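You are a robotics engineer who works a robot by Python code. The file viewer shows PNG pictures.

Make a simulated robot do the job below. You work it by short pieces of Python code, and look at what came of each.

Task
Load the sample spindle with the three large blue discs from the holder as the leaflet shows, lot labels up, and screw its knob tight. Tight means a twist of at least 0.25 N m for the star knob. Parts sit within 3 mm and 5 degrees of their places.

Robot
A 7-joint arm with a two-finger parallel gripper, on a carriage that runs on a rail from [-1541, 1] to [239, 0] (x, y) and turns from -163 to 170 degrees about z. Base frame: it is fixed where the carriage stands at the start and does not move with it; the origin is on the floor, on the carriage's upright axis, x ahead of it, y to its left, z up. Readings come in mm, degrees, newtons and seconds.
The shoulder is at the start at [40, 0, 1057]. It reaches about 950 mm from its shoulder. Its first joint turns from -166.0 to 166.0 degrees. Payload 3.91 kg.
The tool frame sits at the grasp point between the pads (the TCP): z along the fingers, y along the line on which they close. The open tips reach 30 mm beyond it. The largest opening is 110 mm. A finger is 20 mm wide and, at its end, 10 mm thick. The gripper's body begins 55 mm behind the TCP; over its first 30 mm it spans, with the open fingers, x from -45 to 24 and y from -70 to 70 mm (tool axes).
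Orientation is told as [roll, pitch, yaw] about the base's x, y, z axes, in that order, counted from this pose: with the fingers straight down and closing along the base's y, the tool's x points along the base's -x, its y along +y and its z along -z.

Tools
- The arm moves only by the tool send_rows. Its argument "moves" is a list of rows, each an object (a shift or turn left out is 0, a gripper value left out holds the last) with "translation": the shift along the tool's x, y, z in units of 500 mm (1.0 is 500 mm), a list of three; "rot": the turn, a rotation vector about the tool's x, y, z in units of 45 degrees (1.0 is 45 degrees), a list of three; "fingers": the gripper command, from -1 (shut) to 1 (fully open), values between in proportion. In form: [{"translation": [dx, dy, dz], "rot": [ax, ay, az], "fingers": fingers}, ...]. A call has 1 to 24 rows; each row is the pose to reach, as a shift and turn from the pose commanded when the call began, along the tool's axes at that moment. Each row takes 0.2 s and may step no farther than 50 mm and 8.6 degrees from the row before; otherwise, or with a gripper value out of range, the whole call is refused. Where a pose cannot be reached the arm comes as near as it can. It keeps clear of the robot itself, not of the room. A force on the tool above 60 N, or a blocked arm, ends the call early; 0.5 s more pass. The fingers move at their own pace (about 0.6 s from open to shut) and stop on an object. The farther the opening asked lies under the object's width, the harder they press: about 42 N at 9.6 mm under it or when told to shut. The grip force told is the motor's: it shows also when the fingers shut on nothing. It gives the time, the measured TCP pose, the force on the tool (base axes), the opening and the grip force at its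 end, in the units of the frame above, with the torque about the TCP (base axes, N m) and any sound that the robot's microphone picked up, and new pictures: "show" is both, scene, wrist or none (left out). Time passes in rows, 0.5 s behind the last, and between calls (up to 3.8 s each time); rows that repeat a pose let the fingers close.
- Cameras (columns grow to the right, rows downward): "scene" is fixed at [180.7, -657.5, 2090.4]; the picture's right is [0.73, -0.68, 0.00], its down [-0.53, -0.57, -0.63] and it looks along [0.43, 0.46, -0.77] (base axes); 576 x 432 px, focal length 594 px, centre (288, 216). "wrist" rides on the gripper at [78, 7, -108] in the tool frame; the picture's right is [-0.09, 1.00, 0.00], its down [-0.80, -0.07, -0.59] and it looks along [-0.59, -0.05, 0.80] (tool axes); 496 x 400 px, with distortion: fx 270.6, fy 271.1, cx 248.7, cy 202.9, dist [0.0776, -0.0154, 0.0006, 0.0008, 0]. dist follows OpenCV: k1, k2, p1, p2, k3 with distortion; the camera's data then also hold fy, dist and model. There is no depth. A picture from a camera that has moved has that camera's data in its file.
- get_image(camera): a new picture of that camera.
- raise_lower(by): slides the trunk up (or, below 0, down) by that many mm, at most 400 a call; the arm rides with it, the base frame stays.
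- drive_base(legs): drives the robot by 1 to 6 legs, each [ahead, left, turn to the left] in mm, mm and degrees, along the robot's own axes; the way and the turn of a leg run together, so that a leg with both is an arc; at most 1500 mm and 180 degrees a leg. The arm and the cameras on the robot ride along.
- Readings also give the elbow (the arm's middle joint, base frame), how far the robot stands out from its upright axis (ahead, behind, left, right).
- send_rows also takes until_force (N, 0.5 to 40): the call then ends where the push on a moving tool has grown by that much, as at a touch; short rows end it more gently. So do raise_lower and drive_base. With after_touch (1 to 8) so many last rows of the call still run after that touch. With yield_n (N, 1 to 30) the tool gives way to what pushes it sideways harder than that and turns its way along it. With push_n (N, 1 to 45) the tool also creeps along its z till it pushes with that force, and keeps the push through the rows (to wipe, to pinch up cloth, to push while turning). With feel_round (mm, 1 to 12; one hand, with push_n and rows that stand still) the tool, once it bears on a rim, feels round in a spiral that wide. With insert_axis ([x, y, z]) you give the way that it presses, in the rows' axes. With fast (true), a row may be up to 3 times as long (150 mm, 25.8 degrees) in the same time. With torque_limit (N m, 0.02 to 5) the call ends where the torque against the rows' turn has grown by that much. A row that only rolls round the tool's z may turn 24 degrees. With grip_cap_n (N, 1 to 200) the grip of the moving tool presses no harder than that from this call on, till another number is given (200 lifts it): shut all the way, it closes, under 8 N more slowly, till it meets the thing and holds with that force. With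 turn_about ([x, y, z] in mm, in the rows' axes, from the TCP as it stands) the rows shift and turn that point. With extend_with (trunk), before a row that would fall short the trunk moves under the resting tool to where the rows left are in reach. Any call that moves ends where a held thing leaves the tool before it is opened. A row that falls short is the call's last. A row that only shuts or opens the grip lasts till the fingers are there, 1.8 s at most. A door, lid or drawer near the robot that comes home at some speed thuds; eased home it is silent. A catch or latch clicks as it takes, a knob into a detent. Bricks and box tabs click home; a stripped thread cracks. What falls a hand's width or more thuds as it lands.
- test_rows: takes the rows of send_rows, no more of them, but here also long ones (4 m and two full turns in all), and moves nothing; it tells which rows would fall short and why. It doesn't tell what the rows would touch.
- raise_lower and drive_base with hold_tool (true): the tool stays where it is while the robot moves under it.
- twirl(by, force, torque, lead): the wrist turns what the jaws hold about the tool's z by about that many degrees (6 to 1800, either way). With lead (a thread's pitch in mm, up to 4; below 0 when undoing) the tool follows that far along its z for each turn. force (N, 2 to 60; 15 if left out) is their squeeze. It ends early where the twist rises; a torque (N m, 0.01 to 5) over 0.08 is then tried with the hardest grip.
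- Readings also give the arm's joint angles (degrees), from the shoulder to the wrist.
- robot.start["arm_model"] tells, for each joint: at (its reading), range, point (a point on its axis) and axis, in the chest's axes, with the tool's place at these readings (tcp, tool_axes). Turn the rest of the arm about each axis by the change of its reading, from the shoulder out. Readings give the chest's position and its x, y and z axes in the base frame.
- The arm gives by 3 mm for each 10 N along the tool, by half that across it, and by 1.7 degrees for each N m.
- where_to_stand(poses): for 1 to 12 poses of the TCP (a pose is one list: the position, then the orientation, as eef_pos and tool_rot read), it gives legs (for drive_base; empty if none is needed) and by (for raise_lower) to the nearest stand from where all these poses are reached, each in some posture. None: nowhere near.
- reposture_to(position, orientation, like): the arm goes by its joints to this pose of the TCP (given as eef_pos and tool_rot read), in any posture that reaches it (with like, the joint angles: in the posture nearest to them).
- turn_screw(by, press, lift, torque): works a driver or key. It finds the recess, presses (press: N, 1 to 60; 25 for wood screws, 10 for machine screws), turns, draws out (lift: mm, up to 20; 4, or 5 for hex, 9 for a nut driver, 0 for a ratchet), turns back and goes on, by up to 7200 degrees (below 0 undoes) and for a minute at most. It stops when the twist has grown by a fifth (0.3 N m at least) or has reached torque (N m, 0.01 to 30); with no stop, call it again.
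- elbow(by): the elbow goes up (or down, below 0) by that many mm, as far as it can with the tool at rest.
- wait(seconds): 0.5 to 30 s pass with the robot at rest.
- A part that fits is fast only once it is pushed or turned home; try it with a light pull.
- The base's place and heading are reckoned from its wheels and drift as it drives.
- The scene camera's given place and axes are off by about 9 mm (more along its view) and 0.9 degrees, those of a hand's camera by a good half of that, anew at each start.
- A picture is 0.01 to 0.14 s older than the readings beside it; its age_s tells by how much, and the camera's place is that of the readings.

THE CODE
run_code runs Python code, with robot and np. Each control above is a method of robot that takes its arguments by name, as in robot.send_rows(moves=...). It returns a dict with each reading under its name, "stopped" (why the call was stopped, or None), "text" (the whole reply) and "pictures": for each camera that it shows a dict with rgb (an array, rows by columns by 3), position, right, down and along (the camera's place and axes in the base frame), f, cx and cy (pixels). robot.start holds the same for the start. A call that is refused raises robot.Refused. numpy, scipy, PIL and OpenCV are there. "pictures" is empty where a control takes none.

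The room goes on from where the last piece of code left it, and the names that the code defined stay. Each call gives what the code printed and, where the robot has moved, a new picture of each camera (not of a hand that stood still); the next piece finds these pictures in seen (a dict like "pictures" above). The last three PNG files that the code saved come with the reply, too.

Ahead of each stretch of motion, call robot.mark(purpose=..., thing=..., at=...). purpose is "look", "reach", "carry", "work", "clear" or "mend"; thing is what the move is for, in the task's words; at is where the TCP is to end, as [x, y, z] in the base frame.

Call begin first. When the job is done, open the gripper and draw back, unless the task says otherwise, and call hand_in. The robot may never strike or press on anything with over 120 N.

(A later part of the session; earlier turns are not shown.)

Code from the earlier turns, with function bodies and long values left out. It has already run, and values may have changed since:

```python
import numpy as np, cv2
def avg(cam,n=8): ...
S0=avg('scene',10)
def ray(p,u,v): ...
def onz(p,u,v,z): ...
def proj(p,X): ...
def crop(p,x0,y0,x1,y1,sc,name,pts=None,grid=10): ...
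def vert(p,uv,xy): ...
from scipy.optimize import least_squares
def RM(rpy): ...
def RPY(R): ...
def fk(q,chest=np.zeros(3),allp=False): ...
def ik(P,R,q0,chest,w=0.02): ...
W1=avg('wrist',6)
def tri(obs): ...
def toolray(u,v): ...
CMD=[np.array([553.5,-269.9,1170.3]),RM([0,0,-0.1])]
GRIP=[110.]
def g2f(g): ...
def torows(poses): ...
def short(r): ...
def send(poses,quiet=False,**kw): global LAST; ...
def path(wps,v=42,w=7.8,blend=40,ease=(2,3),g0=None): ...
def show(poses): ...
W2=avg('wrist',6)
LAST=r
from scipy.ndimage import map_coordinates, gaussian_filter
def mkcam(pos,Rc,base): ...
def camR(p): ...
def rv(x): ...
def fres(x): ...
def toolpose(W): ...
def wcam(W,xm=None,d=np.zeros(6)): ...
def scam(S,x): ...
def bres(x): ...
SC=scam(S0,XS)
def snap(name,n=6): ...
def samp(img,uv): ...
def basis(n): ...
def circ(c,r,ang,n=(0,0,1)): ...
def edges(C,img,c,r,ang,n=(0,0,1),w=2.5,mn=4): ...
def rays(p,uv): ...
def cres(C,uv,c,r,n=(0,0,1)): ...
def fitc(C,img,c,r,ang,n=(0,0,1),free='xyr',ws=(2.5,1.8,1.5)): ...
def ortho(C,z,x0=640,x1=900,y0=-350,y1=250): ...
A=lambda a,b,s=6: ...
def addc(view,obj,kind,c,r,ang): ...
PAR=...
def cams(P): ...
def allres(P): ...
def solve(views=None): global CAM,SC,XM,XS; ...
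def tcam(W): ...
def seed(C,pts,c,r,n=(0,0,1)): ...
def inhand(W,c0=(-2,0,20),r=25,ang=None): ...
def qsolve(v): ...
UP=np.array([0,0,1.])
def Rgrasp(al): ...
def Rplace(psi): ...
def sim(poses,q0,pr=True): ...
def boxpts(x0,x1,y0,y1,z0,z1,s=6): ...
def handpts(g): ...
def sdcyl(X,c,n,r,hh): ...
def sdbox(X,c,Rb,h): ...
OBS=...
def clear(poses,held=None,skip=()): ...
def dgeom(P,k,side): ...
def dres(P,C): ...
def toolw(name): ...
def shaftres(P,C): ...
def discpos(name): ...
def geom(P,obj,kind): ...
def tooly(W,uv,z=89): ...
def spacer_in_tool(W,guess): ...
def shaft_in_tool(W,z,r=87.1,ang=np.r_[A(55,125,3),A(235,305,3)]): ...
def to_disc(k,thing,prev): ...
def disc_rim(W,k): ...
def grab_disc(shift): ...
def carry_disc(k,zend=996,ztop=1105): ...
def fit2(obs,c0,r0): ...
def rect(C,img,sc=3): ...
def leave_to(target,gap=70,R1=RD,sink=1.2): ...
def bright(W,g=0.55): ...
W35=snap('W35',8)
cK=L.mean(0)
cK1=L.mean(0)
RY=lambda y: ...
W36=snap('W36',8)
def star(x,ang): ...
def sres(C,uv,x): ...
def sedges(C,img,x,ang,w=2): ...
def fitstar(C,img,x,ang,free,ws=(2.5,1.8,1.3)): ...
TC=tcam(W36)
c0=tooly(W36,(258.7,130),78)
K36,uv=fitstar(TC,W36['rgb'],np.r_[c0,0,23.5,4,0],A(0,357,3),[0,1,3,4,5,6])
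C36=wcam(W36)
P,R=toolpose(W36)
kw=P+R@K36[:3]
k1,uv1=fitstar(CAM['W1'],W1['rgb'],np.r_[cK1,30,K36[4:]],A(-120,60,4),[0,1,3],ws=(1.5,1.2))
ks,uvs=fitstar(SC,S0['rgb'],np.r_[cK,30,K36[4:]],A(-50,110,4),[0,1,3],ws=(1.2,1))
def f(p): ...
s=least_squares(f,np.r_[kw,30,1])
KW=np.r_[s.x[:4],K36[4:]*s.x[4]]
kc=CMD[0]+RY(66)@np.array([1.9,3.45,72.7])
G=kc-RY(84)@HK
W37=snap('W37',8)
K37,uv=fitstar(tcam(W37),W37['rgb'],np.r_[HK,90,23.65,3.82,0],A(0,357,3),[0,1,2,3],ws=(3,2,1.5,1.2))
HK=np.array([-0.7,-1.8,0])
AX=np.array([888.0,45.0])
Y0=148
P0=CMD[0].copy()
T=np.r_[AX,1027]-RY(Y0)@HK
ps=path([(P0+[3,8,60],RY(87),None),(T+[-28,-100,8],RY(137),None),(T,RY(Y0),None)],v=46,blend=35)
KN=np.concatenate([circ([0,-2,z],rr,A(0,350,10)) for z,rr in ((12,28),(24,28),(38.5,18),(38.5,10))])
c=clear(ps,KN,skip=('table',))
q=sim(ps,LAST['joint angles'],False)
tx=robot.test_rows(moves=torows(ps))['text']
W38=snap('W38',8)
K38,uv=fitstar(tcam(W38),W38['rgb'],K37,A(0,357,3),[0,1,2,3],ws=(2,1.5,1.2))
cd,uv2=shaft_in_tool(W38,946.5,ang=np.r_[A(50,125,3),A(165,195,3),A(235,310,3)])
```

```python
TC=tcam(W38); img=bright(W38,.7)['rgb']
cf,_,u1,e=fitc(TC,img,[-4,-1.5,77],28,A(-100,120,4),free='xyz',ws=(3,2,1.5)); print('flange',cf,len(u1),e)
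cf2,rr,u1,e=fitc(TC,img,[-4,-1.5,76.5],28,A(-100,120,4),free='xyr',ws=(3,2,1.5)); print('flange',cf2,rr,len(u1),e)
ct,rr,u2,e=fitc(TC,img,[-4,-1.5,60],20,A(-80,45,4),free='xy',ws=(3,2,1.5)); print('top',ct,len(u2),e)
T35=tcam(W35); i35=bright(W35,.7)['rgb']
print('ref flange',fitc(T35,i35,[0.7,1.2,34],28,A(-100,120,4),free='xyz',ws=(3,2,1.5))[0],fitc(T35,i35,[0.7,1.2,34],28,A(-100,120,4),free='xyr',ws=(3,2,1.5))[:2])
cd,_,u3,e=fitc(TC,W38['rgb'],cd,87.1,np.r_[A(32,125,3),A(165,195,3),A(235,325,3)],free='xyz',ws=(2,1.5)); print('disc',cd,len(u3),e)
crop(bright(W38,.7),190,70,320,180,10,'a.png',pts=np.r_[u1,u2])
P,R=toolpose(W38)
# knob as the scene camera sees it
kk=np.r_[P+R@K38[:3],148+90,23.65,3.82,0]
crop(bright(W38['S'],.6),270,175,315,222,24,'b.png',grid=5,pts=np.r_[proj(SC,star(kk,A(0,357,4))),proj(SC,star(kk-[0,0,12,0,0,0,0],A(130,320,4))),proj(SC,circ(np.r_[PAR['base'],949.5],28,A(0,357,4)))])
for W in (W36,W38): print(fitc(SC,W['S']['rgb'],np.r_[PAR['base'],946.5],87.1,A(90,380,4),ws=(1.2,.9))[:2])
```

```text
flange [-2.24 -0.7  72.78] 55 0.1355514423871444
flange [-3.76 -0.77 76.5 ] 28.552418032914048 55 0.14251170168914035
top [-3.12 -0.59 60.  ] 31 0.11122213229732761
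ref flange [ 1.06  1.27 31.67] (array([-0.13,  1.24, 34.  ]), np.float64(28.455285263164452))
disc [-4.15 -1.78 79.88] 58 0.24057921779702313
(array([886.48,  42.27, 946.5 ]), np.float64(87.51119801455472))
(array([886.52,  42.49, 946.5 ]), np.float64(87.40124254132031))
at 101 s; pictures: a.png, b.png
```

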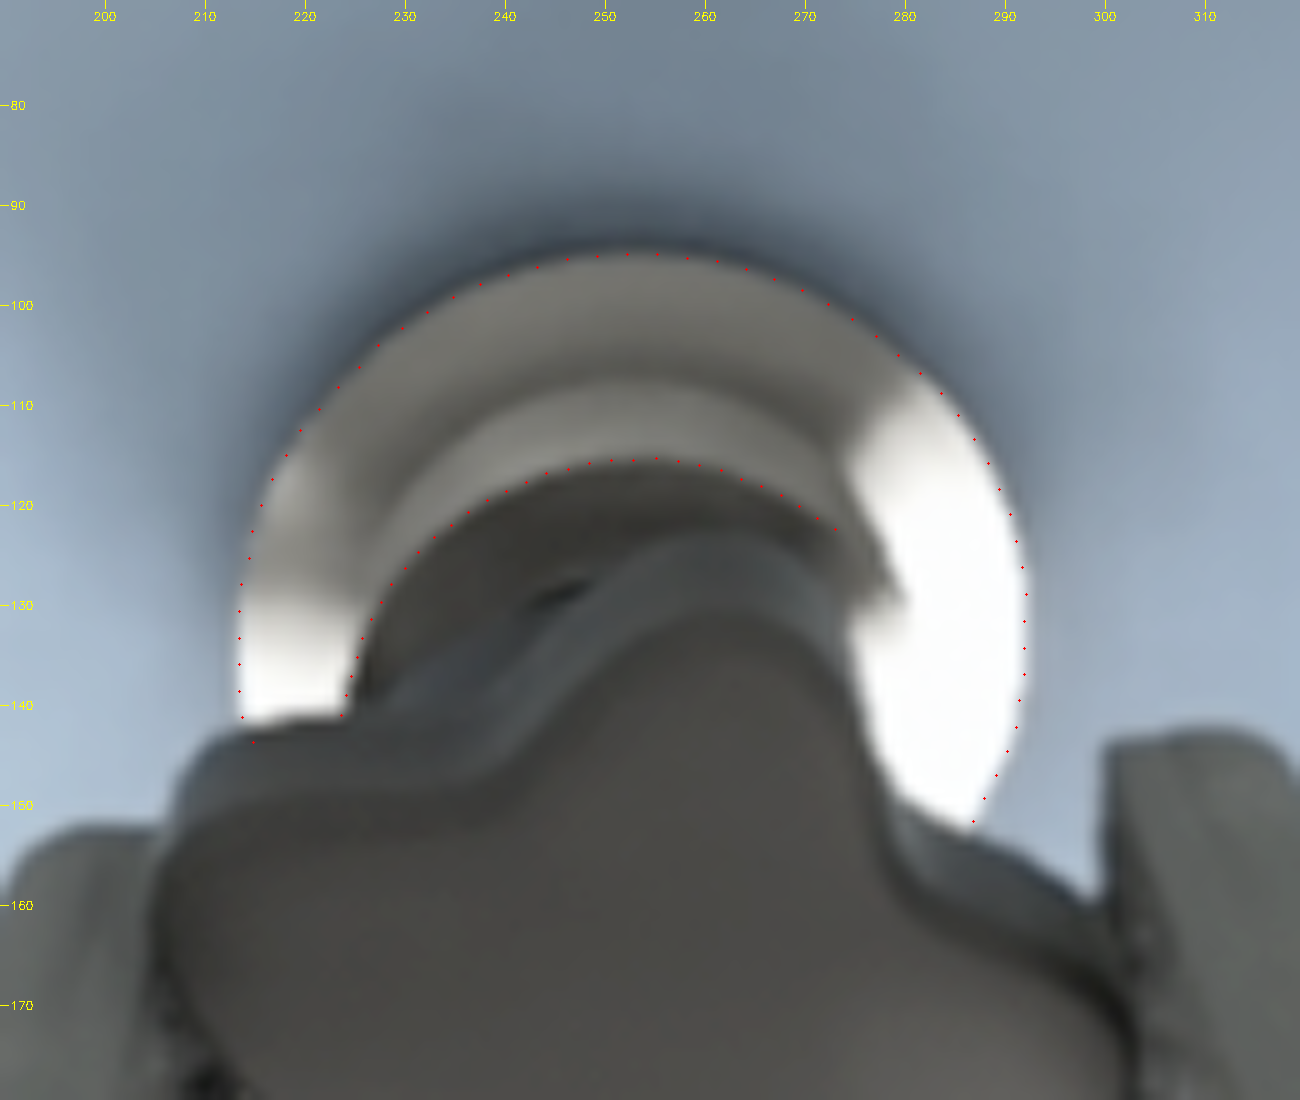

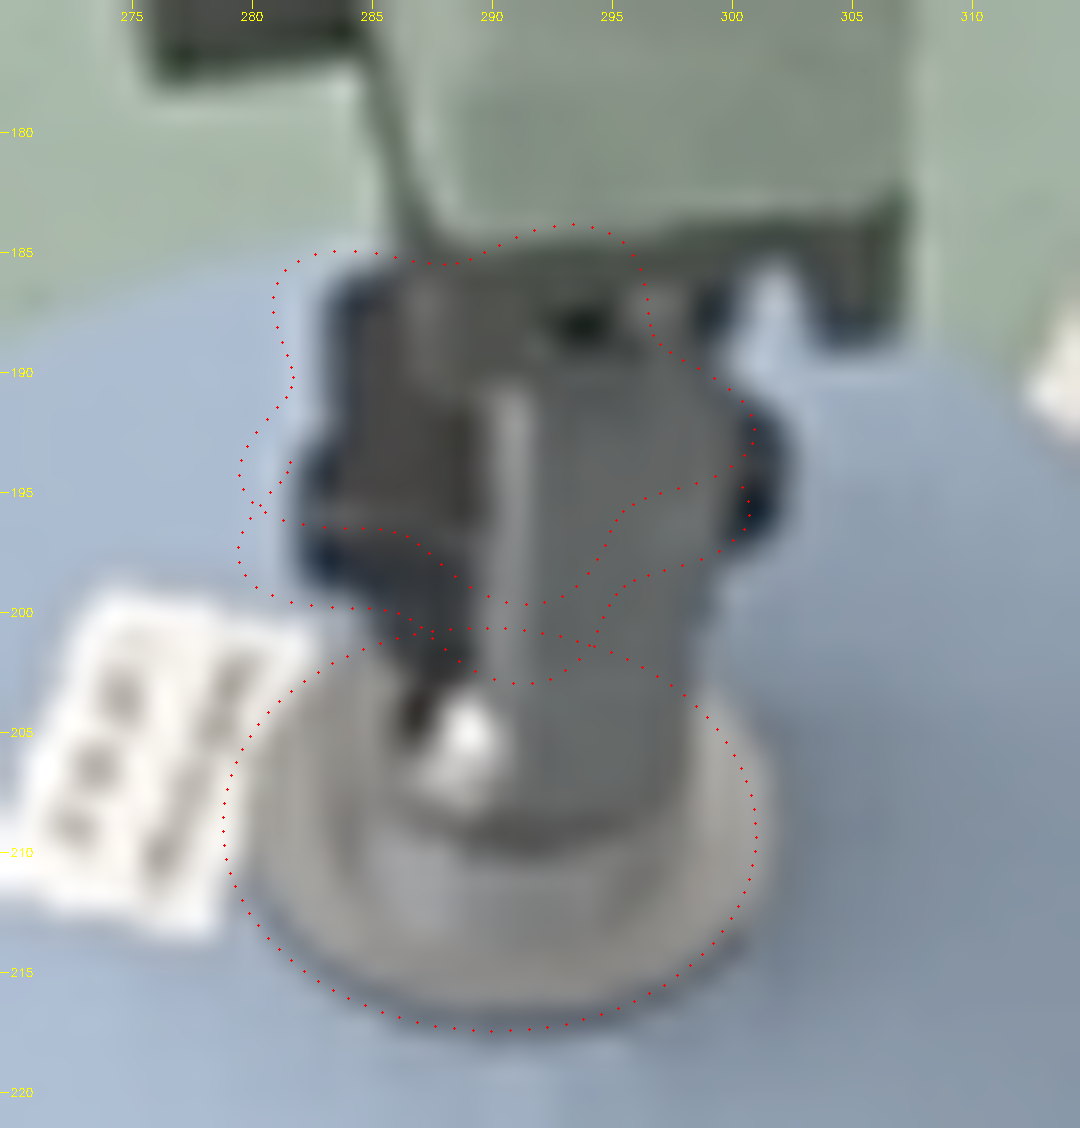

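```python
R=RY(Y0); T=CMD[0]+R@np.array([-2.7,0.8,0]); print(T)
ps=[(np.r_[T[:2],z],R,None) for z in (1022,1018,1015.5,1013.5,1011.5,1009.5,1008)]
CMD_before=ps
r=send(ps,until_force=4); W39=snap('W39',8)
def kmeas(W,z0,k0=None,x0=(-0.7,-1.8),ang=A(-85,105,4)):
    TC=tcam(W); img=bright(W,.7)['rgb']
    K,uv=fitstar(TC,W['rgb'],K38 if k0 is None else k0,A(0,357,3),[0,1,2,3],ws=(2.5,1.5,1.2))
    cf,_,u1,e=fitc(TC,img,[x0[0],x0[1],z0-7],28,ang,free='xyz',ws=(3,2,1.5)); print('flange',cf,len(u1),round(e,2))
    cd,_,u3,e=fitc(TC,W['rgb'],[x0[0],x0[1],z0],87.1,np.r_[A(40,120,3),A(240,320,3)],free='xyz',ws=(4,2,1.5)); print('disc',cd,len(u3),round(e,2),' knob top over disc',round(cd[2]-K[2],2))
    return K,cf,cd,np.r_[uv,u1,u3]
K,cf,cd,uv=kmeas(W39,toolpose(W39)[0][2]-945.5); crop(bright(W39,.7),100,0,410,250,5,'a.png',pts=uv)
crop(bright(W39['S'],.6),270,175,315,222,20,'b.png',grid=5)
```

```text
[ 884.93   43.85 1027.  ]
clock: 102.7 | eef_pos: [884.3, 42.0, 1012.3] | tool_rot: [0.0, 0.2, 147.6] | ft_force: [2.1, -2.2, -0.7] | moment: [-0.03, 0.0, -0.01] | finger_gap: 50.2 | grasp_force: 42.2 | joint angles: [12.2, 39.9, 26.4, 77.7, -18.3, 66.4, -131.6] | joints allow a turn about the tool's z of: [350.0, -60.0] | chest position: [241.8, -1.0, 1057.9] | stopped in row 5: the force on the tool changed by as much as was asked; the commanded pose now lies on the row's line, as far along as the tool got
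   cmd [ 884.93   43.85 1008.  ] err [-0.63 -1.85  4.3 ] [-0.11 -0.17 -0.4 ] stopped: stopped in row 5: the force on the tool changed by as much as was asked; the commanded pose now lies on the row's line, as far along as the tool got
   CMD reset to reading
W39 tool from cam [ 883.55   40.71 1012.45] [  0.01   0.33 147.55]
[-0.65 -1.89 11.82 89.64 23.65  3.82  0.  ] 110 120 0.3
flange [-1.44 -1.45 61.14] 45 0.2
disc [-3.35 -2.46 67.57] 46 0.25  knob top over disc 55.75
at 103 s; pictures: scene, wrist, a.png, b.png
```

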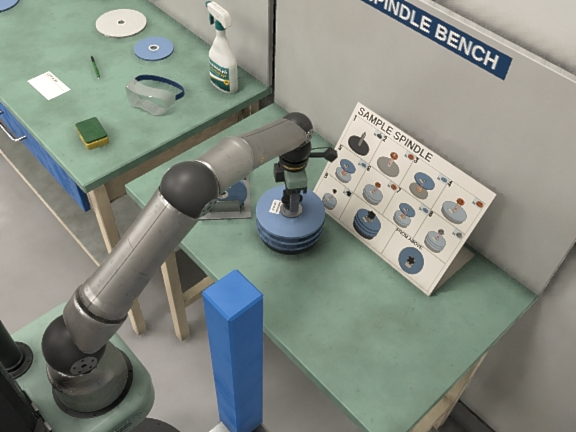

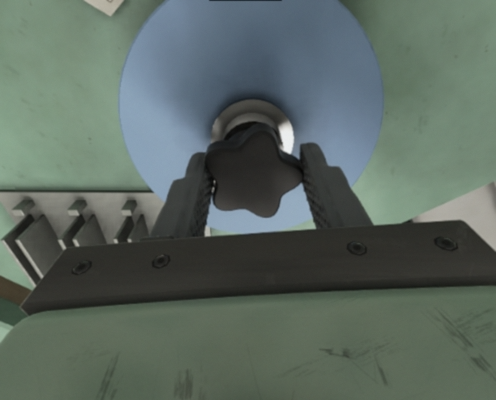

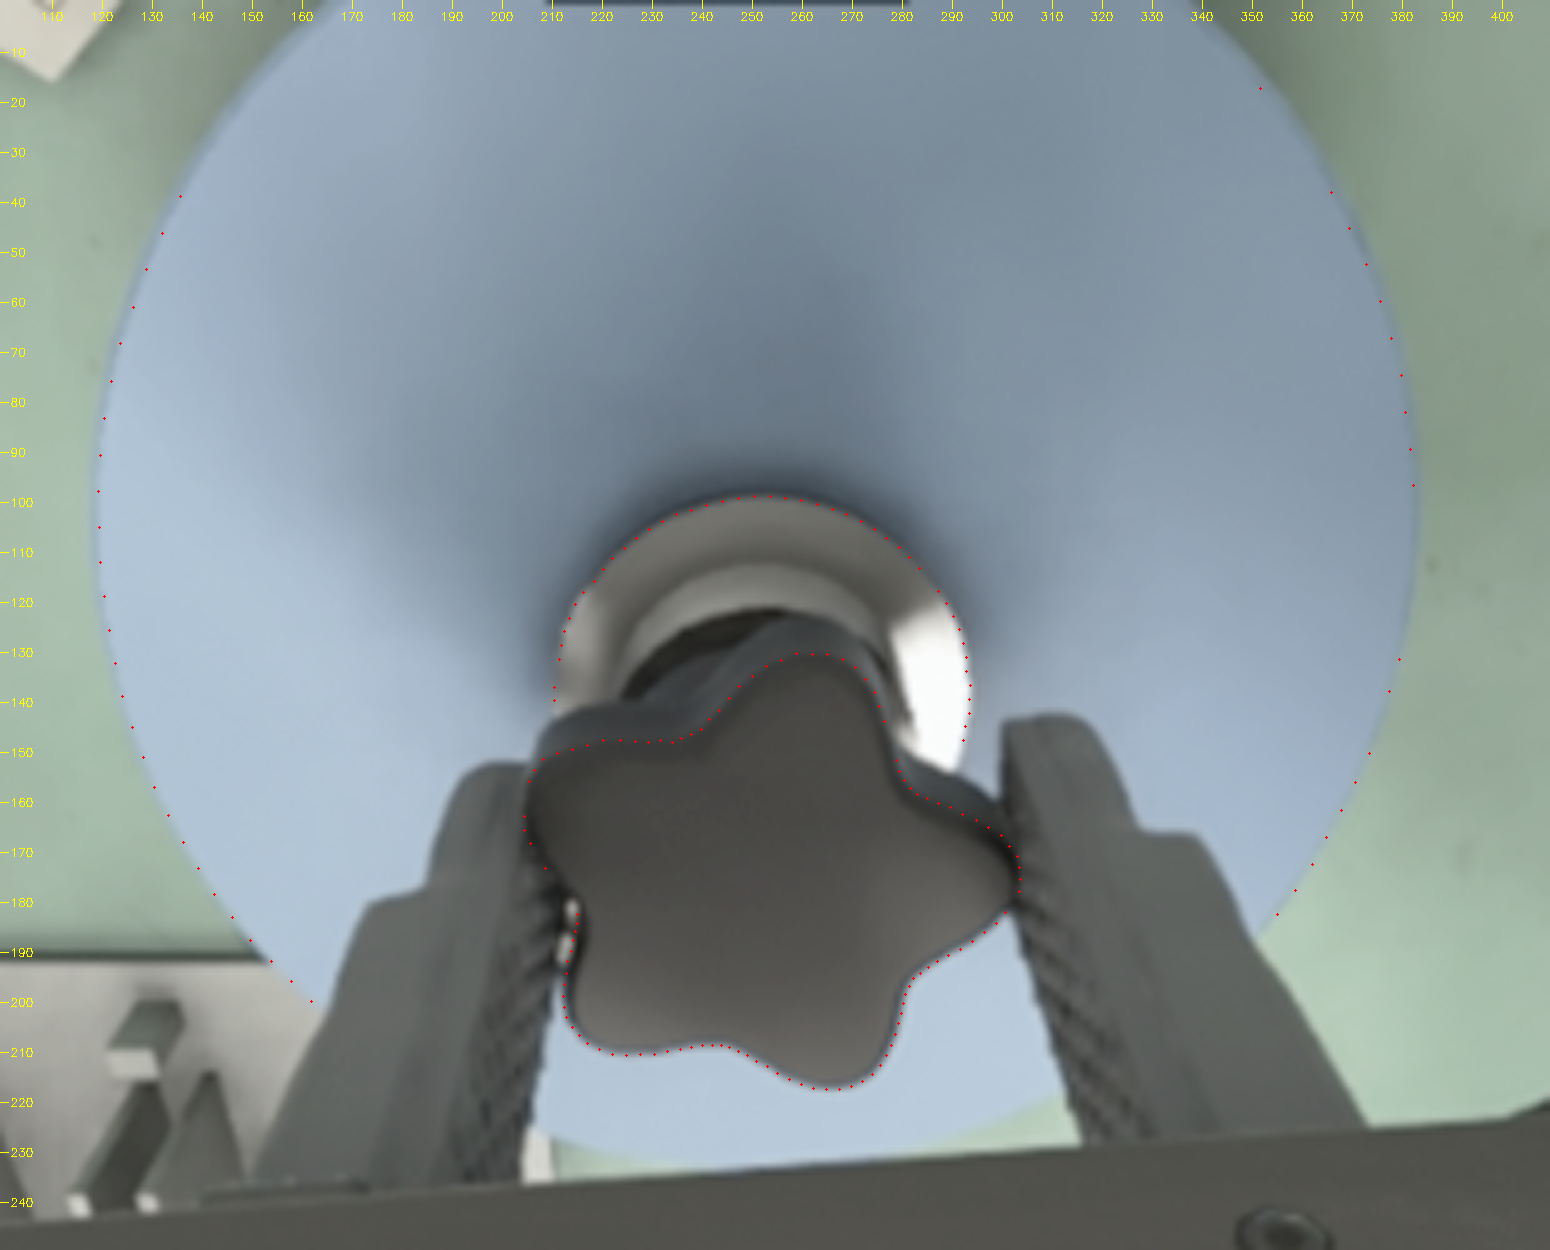

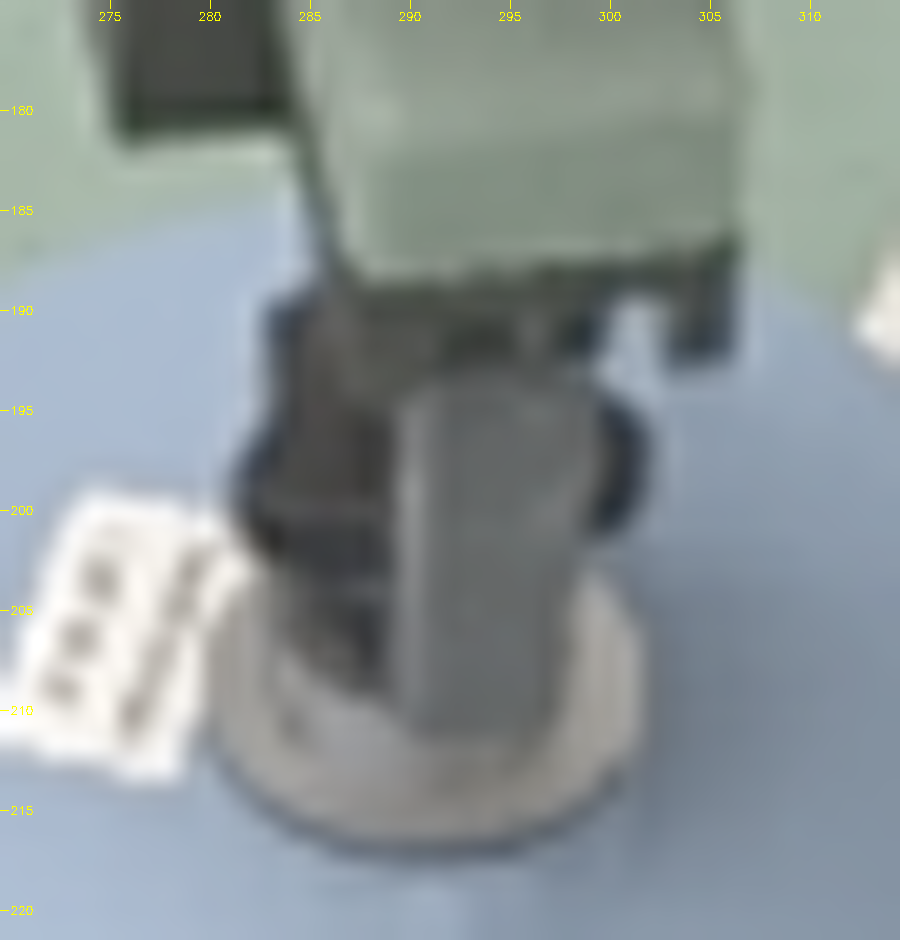

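```python
HK=np.array([0.2,-1.85,0]); YAW=[148.]
CMD[0]=np.array([884.93,43.85,1013.]); CMD[1]=RY(148)
def roll(angs,shift=(0,0,0),gaps=None,**kw):
    """angs: clockwise degrees (seen from above) from the present pose, about the knob's axis"""
    global LAST
    rows=[]
    for i,a in enumerate(angs):
        row={'translation':(np.array(shift)/500.).tolist(),'rot':[0,0,a/45.]}
        if gaps is not None and gaps[i] is not None: row['fingers']=g2f(gaps[i]); GRIP[0]=gaps[i]
        rows.append(row)
    r=robot.send_rows(moves=rows,turn_about=HK.tolist(),**kw); LAST=r
    ax=CMD[0]+CMD[1]@(HK+np.array(shift)); y=YAW[0]-angs[-1]
    if r['stopped']: y=YAW[0]-((YAW[0]-r['tool_rot'][2]-0.3+20)%360-20)
    YAW[0]=y; CMD[1]=RY(y); CMD[0]=ax-CMD[1]@HK
    if 'push_n' in kw: CMD[0][2]=r['eef_pos'][2]+1
    print(' | '.join(l for l in r['text'].split('\n') if not l.startswith(('trunk','robot x','stands','chest','elbow')))); print('   yaw',y,'axis',ax)
    return r
robot.mark(purpose="work",thing="star knob",at=[886,44,1005])
angs=[0,0,0,8,24,48]+list(range(72,265,24))+[280,288]
angs=[a*0.999 for a in angs]
r=roll(angs,shift=(0.9,0,0),push_n=5,torque_limit=0.2)
W40=snap('W40',8); K,cf,cd,uv=kmeas(W40,toolpose(W40)[0][2]-946); crop(bright(W40,.7),100,0,410,250,5,'a.png',pts=uv)
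crop(bright(W40['S'],.6),245,160,335,260,11,'b.png',grid=5)
```

```text
clock: 106.9 | eef_pos: [886.3, 41.5, 1009.8] | tool_rot: [0.0, 0.1, -139.7] | ft_force: [1.0, 0.4, 3.6] | moment: [0.14, -0.17, 0.03] | finger_gap: 50.4 | grasp_force: 42.1 | joint angles: [-25.1, 42.4, -34.9, 76.9, 24.6, 68.1, 127.8] | joints allow a turn about the tool's z of: [60.0, -350.0]
   yaw -139.712 axis [ 886.84   44.84 1013.  ]
W40 tool from cam [ 885.91   42.43 1012.25] [   0.03    0.11 -139.66]
[-0.83 -1.93 12.27 89.67 23.65  3.82  0.  ] 115 120 0.25
flange [-2.19 -1.66 60.41] 46 0.15
disc [-1.46 -2.65 65.12] 51 0.18  knob top over disc 52.86
at 107 s; pictures: scene, wrist, a.png, b.png
```

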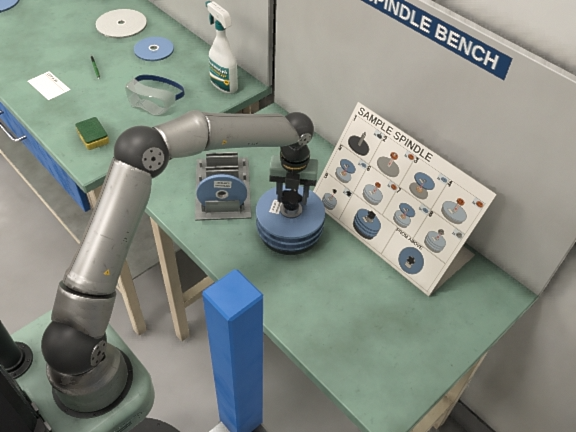

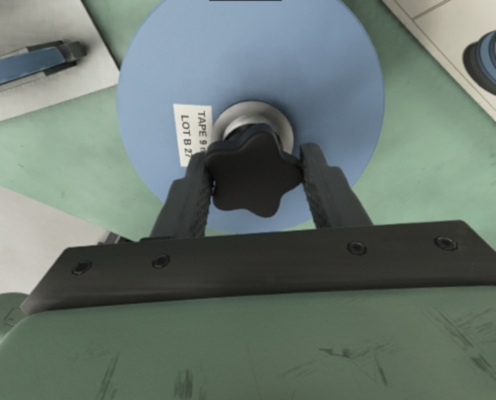

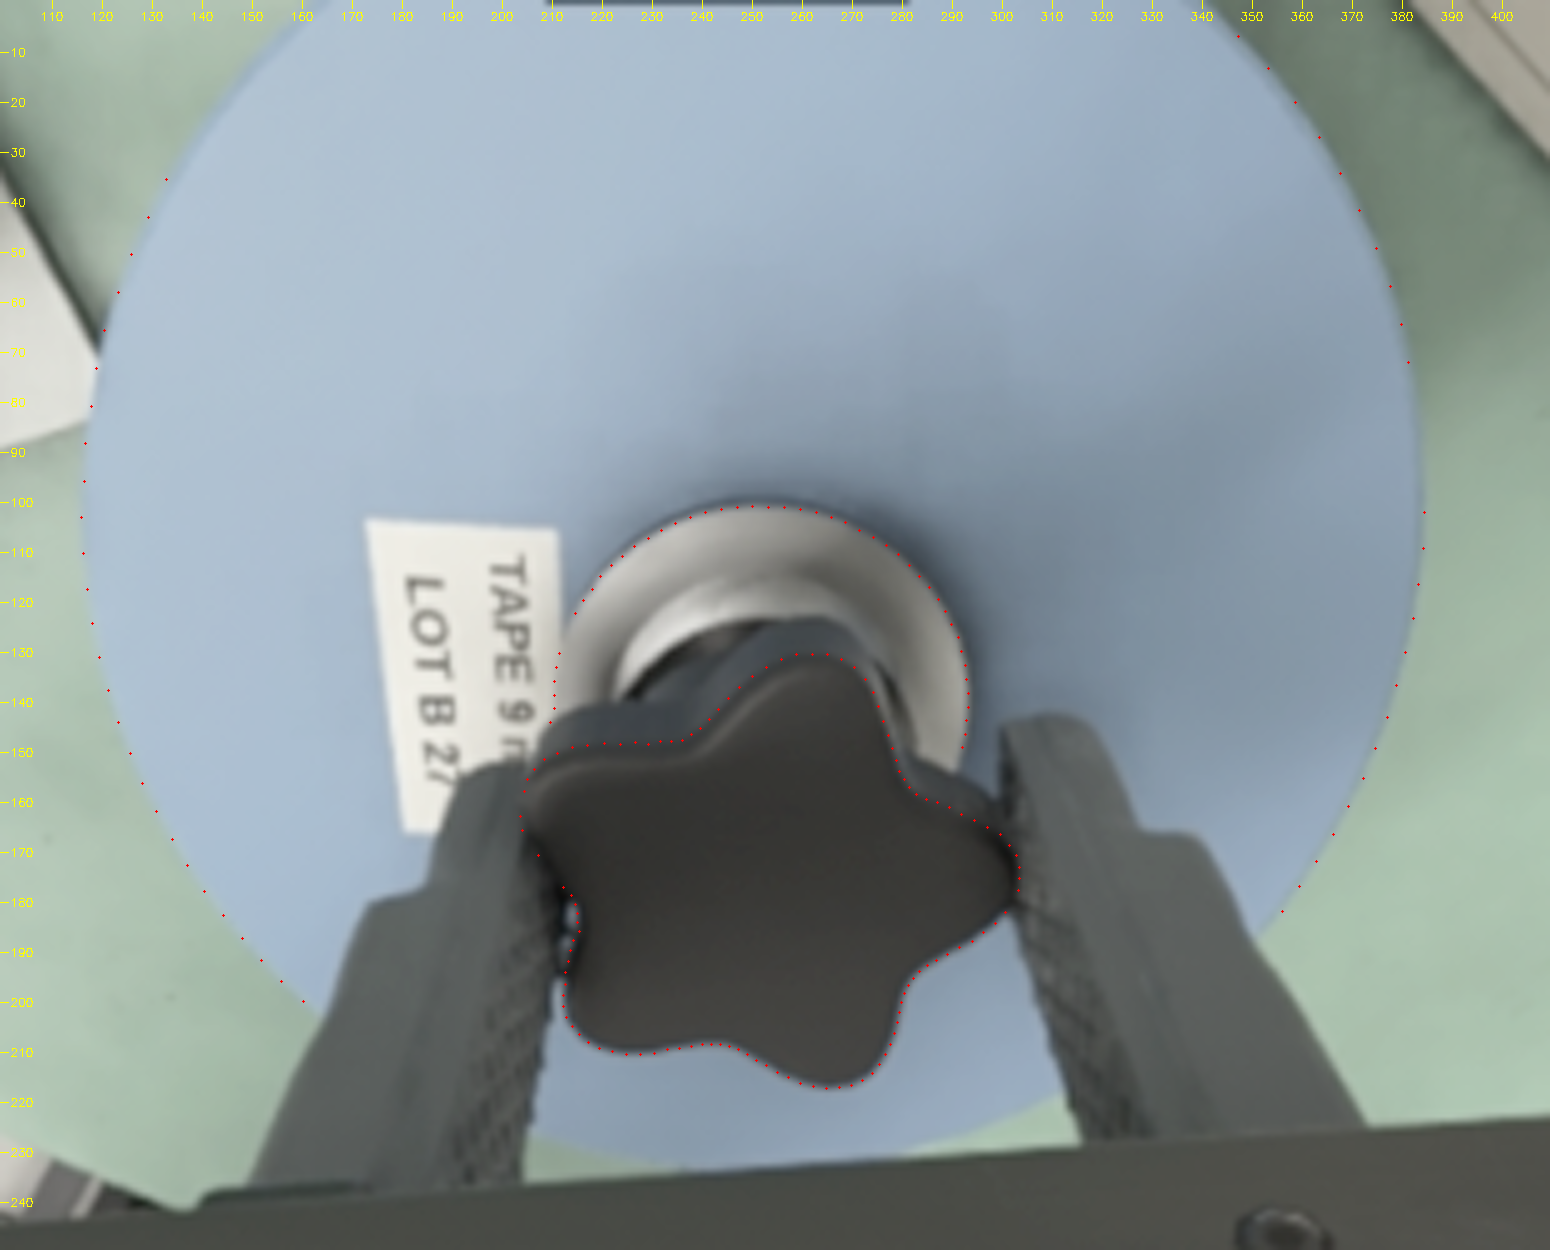

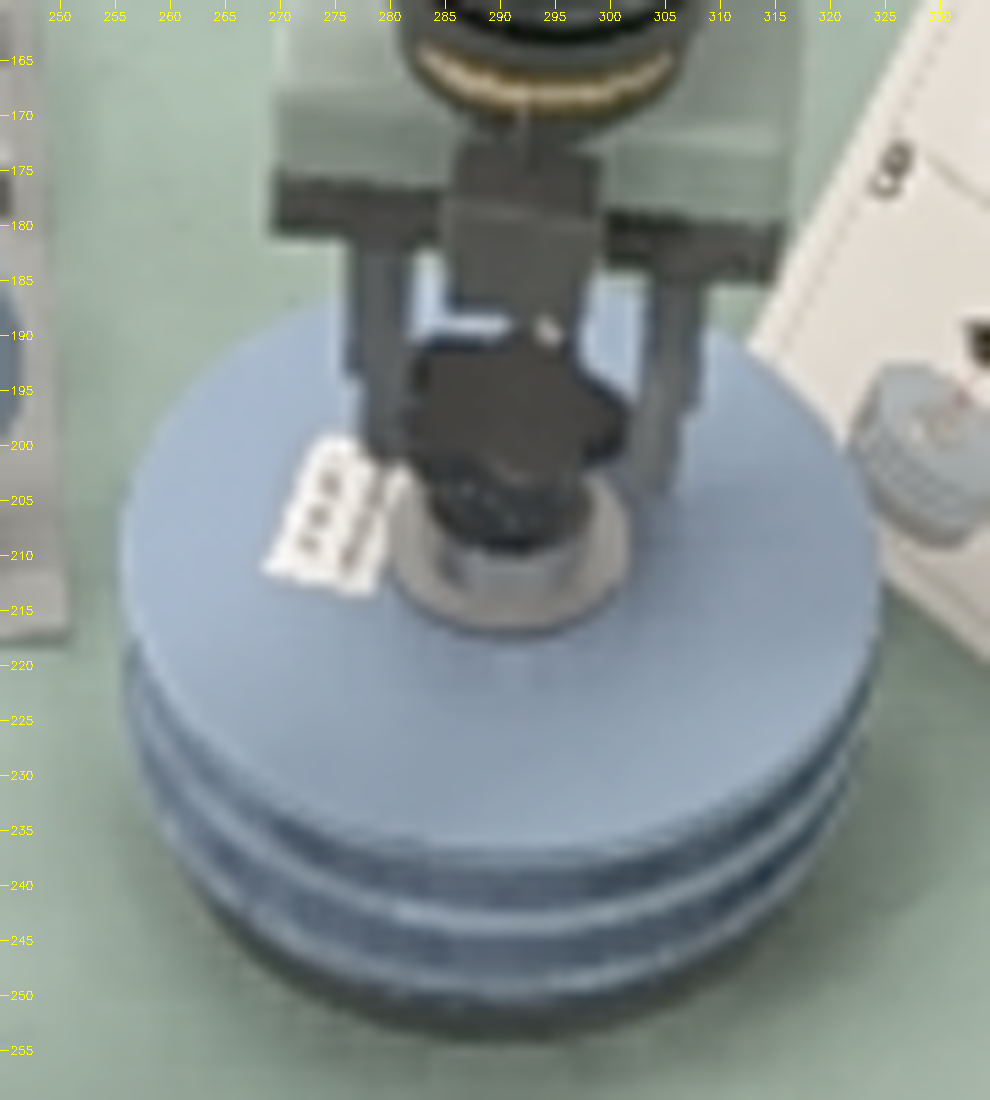

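```python
r=roll([0,0,0],shift=(0,0,-2.6))
W41=snap('W41',8); K,cf,cd,uv=kmeas(W41,65.5)
```

```text
clock: 107.5 | eef_pos: [886.3, 41.5, 1009.8] | tool_rot: [0.0, 0.1, -139.7] | ft_force: [-1.1, 0.7, -2.7] | mean force: [-1.0, -0.26, -2.94] | moment: [0.17, -0.19, 0.0] | finger_gap: 50.4 | grasp_force: 42.1 | joint angles: [-25.1, 42.4, -34.9, 76.9, 24.5, 68.2, 127.9] | joints allow a turn about the tool's z of: [60.0, -350.0]
   yaw -139.712 axis [ 886.84   44.84 1013.4 ]
W41 tool from cam [ 885.85   42.44 1012.24] [   0.      0.04 -139.7 ]
[-0.85 -1.93 12.3  89.69 23.65  3.82  0.  ] 117 120 0.27
flange [-2.11 -1.65 60.26] 46 0.13
disc [-1.32 -2.62 65.16] 52 0.17  knob top over disc 52.86
at 108 s; pictures: scene, wrist
```

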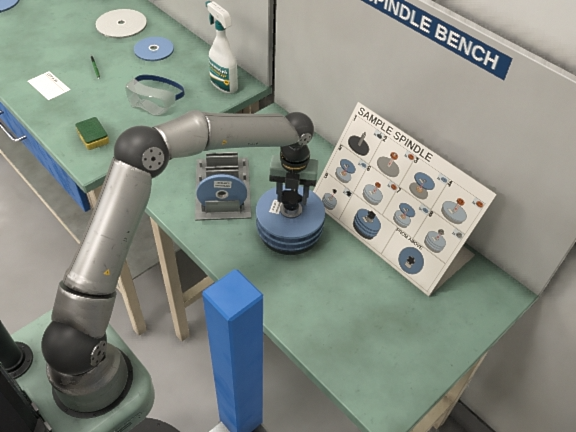

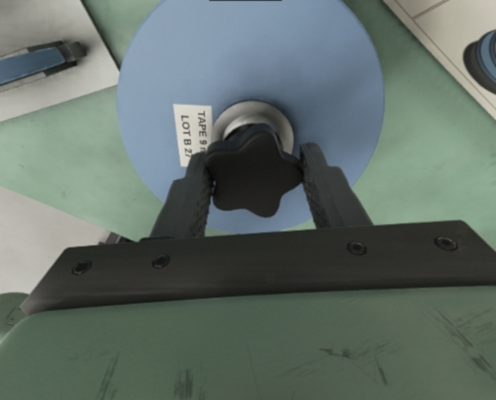

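```python
def back(dz=0,total=287.7):
    a=[0,-10]+[-x for x in np.arange(33.5,total-8,23.7)]+[-(total-6),-total,-total]
    g=[68]+[None]*(len(a)-2)+[42]
    return roll(a,shift=(0,0,dz),gaps=g)
r=back(dz=1.0)
W42=snap('W42',8); K,cf,cd,uv=kmeas(W42,65.5,x0=(-2,-2))
assert not r['stopped'] and 49<r['finger_gap']<52 and np.linalg.norm(r['ft_force'])<12
FW=[10]+list(np.arange(33.5,279,23.7))+[281.7,287.7]
r=roll(FW,push_n=2,torque_limit=0.15)
W43=snap('W43',8); K,cf,cd,uv=kmeas(W43,64,x0=(-1.5,-2)); crop(bright(W43,.7),100,0,410,250,4,'a.png',pts=uv)
crop(bright(W43['S'],.6),245,160,335,260,11,'b.png',grid=5)
```

```text
clock: 111.5 | eef_pos: [884.1, 41.9, 1010.1] | tool_rot: [0.0, 0.2, 148.0] | ft_force: [-0.9, 0.3, -0.2] | moment: [-0.03, 0.01, -0.01] | finger_gap: 50.7 | grasp_force: 38.2 | joint angles: [13.5, 40.5, 28.6, 77.7, -20.1, 66.7, -130.8] | joints allow a turn about the tool's z of: [350.0, -60.0]
   yaw 147.988 axis [ 886.84   44.84 1012.4 ]
W42 tool from cam [ 884.7    42.52 1011.75] [  0.13   0.24 147.9 ]
[-0.67 -1.85 11.84 89.4  23.65  3.82  0.  ] 113 120 0.28
flange [-1.35 -1.49 59.57] 45 0.17
disc [-3.23 -2.56 66.23] 43 0.31  knob top over disc 54.4
clock: 115.1 | eef_pos: [886.7, 40.9, 1008.5] | tool_rot: [0.1, -0.1, -140.2] | ft_force: [2.4, 1.9, 1.1] | moment: [0.05, -0.03, 0.04] | finger_gap: 50.4 | grasp_force: 37.6 | joint angles: [-24.2, 42.0, -33.2, 77.1, 23.4, 67.6, 129.0] | joints allow a turn about the tool's z of: [60.0, -350.0]
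   yaw -139.712 axis [ 886.84   44.84 1012.4 ]
W43 tool from cam [ 886.21   42.7  1010.85] [   0.08    0.03 -140.23]
[-0.82 -1.94 12.23 89.5  23.65  3.82  0.  ] 115 120 0.25
flange [-2.03 -1.63 58.74] 45 0.11
disc [-1.37 -2.66 63.67] 52 0.17  knob top over disc 51.44
at 115 s; pictures: scene, wrist, a.png, b.png
```

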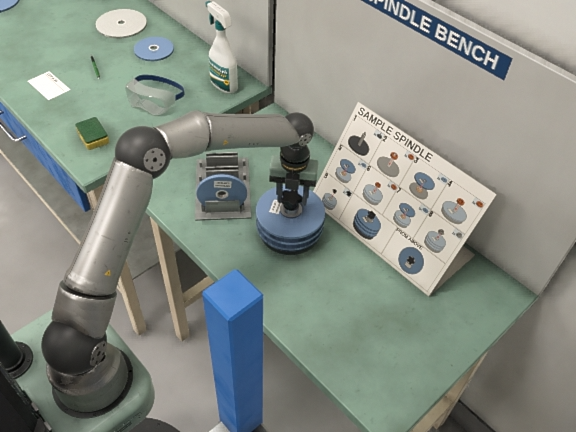

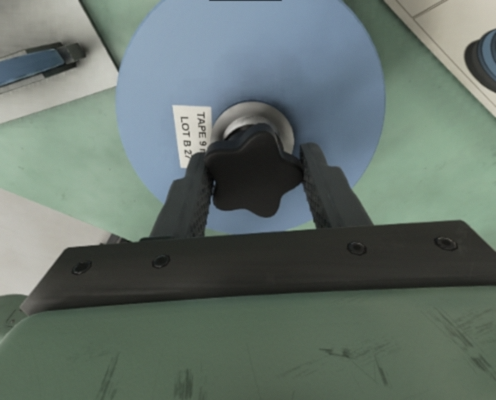

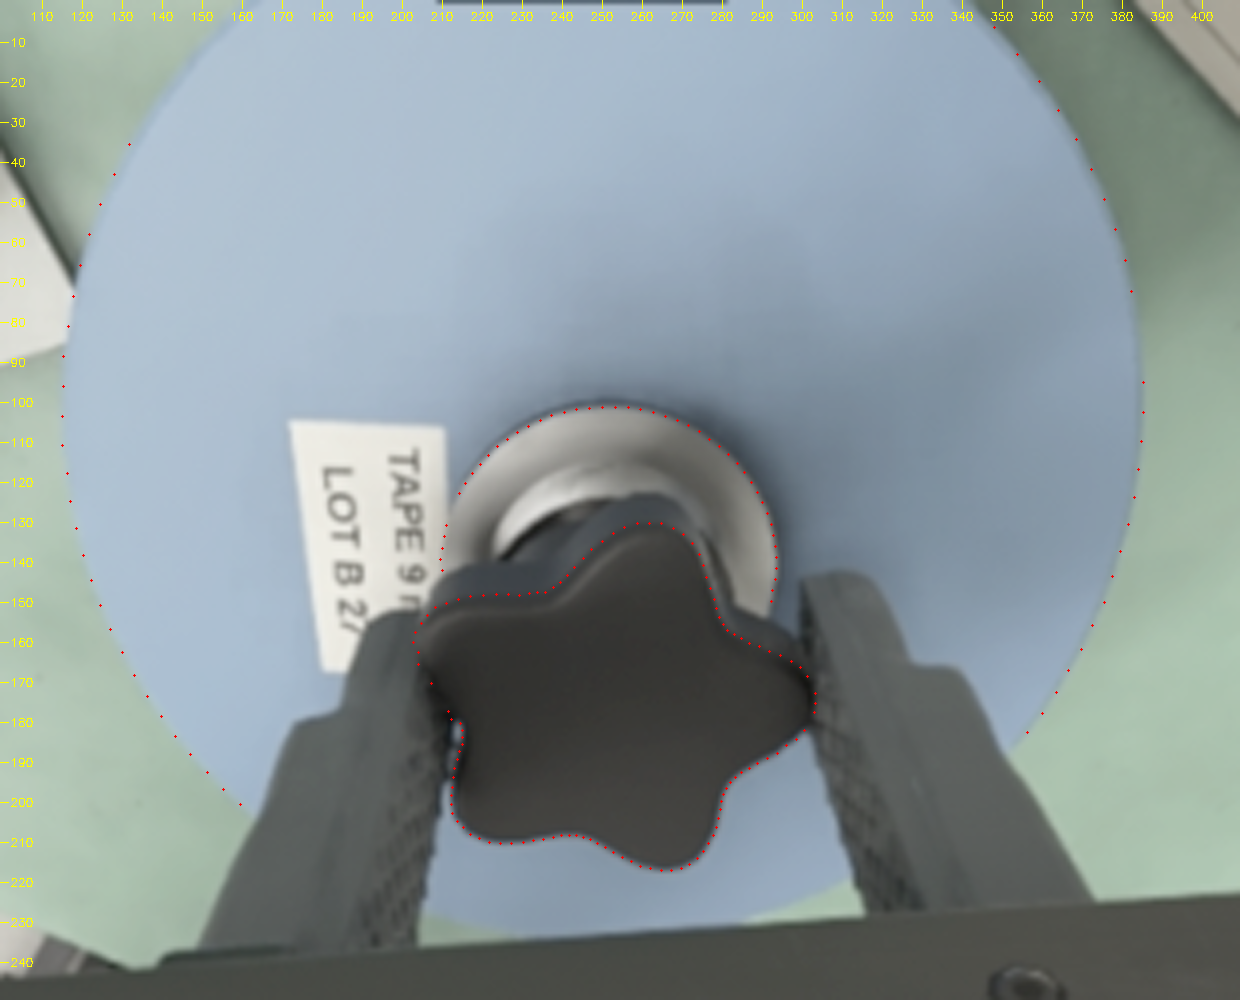

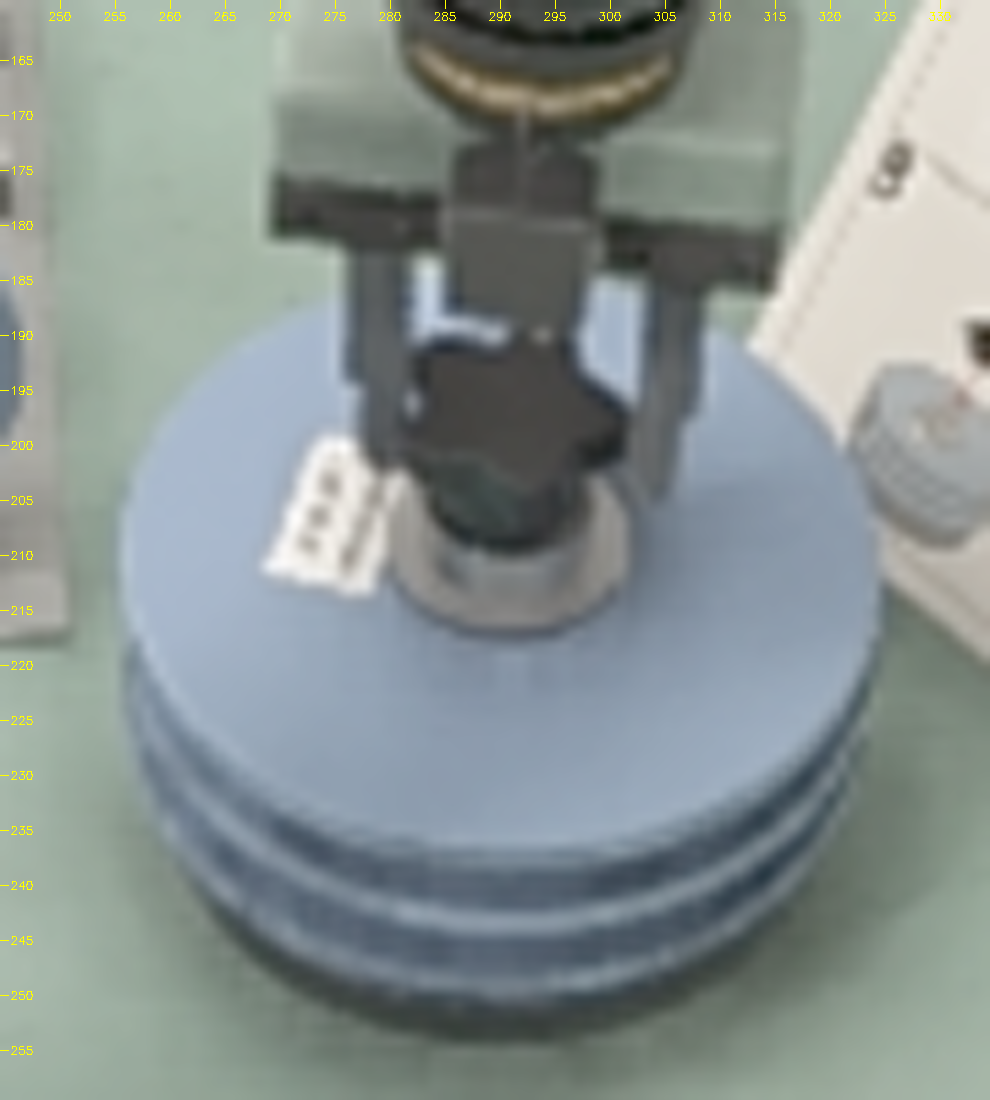

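```python
def back(dz=0,total=287.7,grip=42):
    a=[0,-10]+[-x for x in np.arange(33.5,total-8,23.7)]+[-(total-6),-total,-total]
    g=[68]+[None]*(len(a)-2)+[grip]
    r=roll(a,shift=(0,0,dz),gaps=g); assert not r['stopped'] and 49<r['finger_gap']<52.5 and np.linalg.norm(r['ft_force'])<12; return r
back(dz=-0.4,grip=46)
r=roll(FW,push_n=2,torque_limit=0.15)
W44=snap('W44',6); K,cf,cd,uv=kmeas(W44,62.4,x0=(-1.5,-2))
FM=list(np.linspace(287.7/24,287.7,24))
if not r['stopped']:
    back(dz=-0.4,grip=46)
    r=roll(FM,push_n=2,torque_limit=0.15)
    W45=snap('W45',6); K,cf,cd,uv=kmeas(W45,61.2,x0=(-1.5,-2))
crop(bright(avg('scene',6),.6),245,160,335,260,11,'b.png',grid=5)
```

```text
clock: 119.3 | eef_pos: [883.9, 43.4, 1009.9] | tool_rot: [0.4, 0.1, 147.9] | ft_force: [1.5, 1.4, -0.2] | moment: [0.02, -0.05, 0.04] | finger_gap: 50.8 | grasp_force: 21.2 | joint angles: [14.2, 40.9, 30.0, 77.7, -21.2, 67.0, -130.0] | joints allow a turn about the tool's z of: [350.0, -60.0]
   yaw 147.988 axis [ 886.84   44.84 1009.9 ]
clock: 123.0 | eef_pos: [885.9, 40.9, 1007.7] | tool_rot: [0.4, -0.1, -140.2] | ft_force: [1.9, 1.0, 1.8] | moment: [0.18, -0.16, 0.03] | finger_gap: 50.8 | grasp_force: 21.5 | joint angles: [-23.8, 41.8, -32.3, 77.5, 22.5, 66.9, 129.3] | joints allow a turn about the tool's z of: [60.0, -350.0]
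   yaw -139.712 axis [ 886.84   44.84 1009.9 ]
W44 tool from cam [ 885.41   41.62 1008.92] [   0.26    0.04 -140.01]
[-0.11 -1.92 12.   89.24 23.65  3.82  0.  ] 112 120 0.28
flange [-1.44 -1.83 57.35] 45 0.1
disc [-0.72 -3.03 62.08] 50 0.25  knob top over disc 50.09
clock: 127.1 | eef_pos: [882.6, 41.9, 1007.2] | tool_rot: [0.1, 0.3, 148.0] | ft_force: [1.7, 1.7, -0.6] | moment: [0.05, -0.09, 0.01] | finger_gap: 50.9 | grasp_force: 21.1 | joint angles: [14.9, 41.1, 30.9, 78.2, -21.9, 66.5, -129.4] | joints allow a turn about the tool's z of: [350.0, -60.0]
   yaw 147.988 axis [ 886.84   44.84 1009.1 ]
clock: 132.3 | eef_pos: [885.6, 41.4, 1005.1] | tool_rot: [0.2, 0.0, -139.9] | ft_force: [0.5, 2.3, 0.6] | moment: [-0.02, -0.03, 0.06] | finger_gap: 50.8 | grasp_force: 21.0 | joint angles: [-23.2, 41.7, -31.5, 77.5, 22.2, 66.8, 129.3] | joints allow a turn about the tool's z of: [60.0, -350.0]
   yaw -139.712 axis [ 886.84   44.84 1009.1 ]
W45 tool from cam [ 885.39   40.64 1007.51] [  -0.02    0.06 -139.92]
[-0.06 -1.94 11.85 89.16 23.65  3.82  0.  ] 111 120 0.28
flange [-1.37 -1.65 55.84] 45 0.12
disc [-0.65 -2.66 60.57] 49 0.21  knob top over disc 48.72
at 132 s; pictures: scene, wrist, b.png
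```

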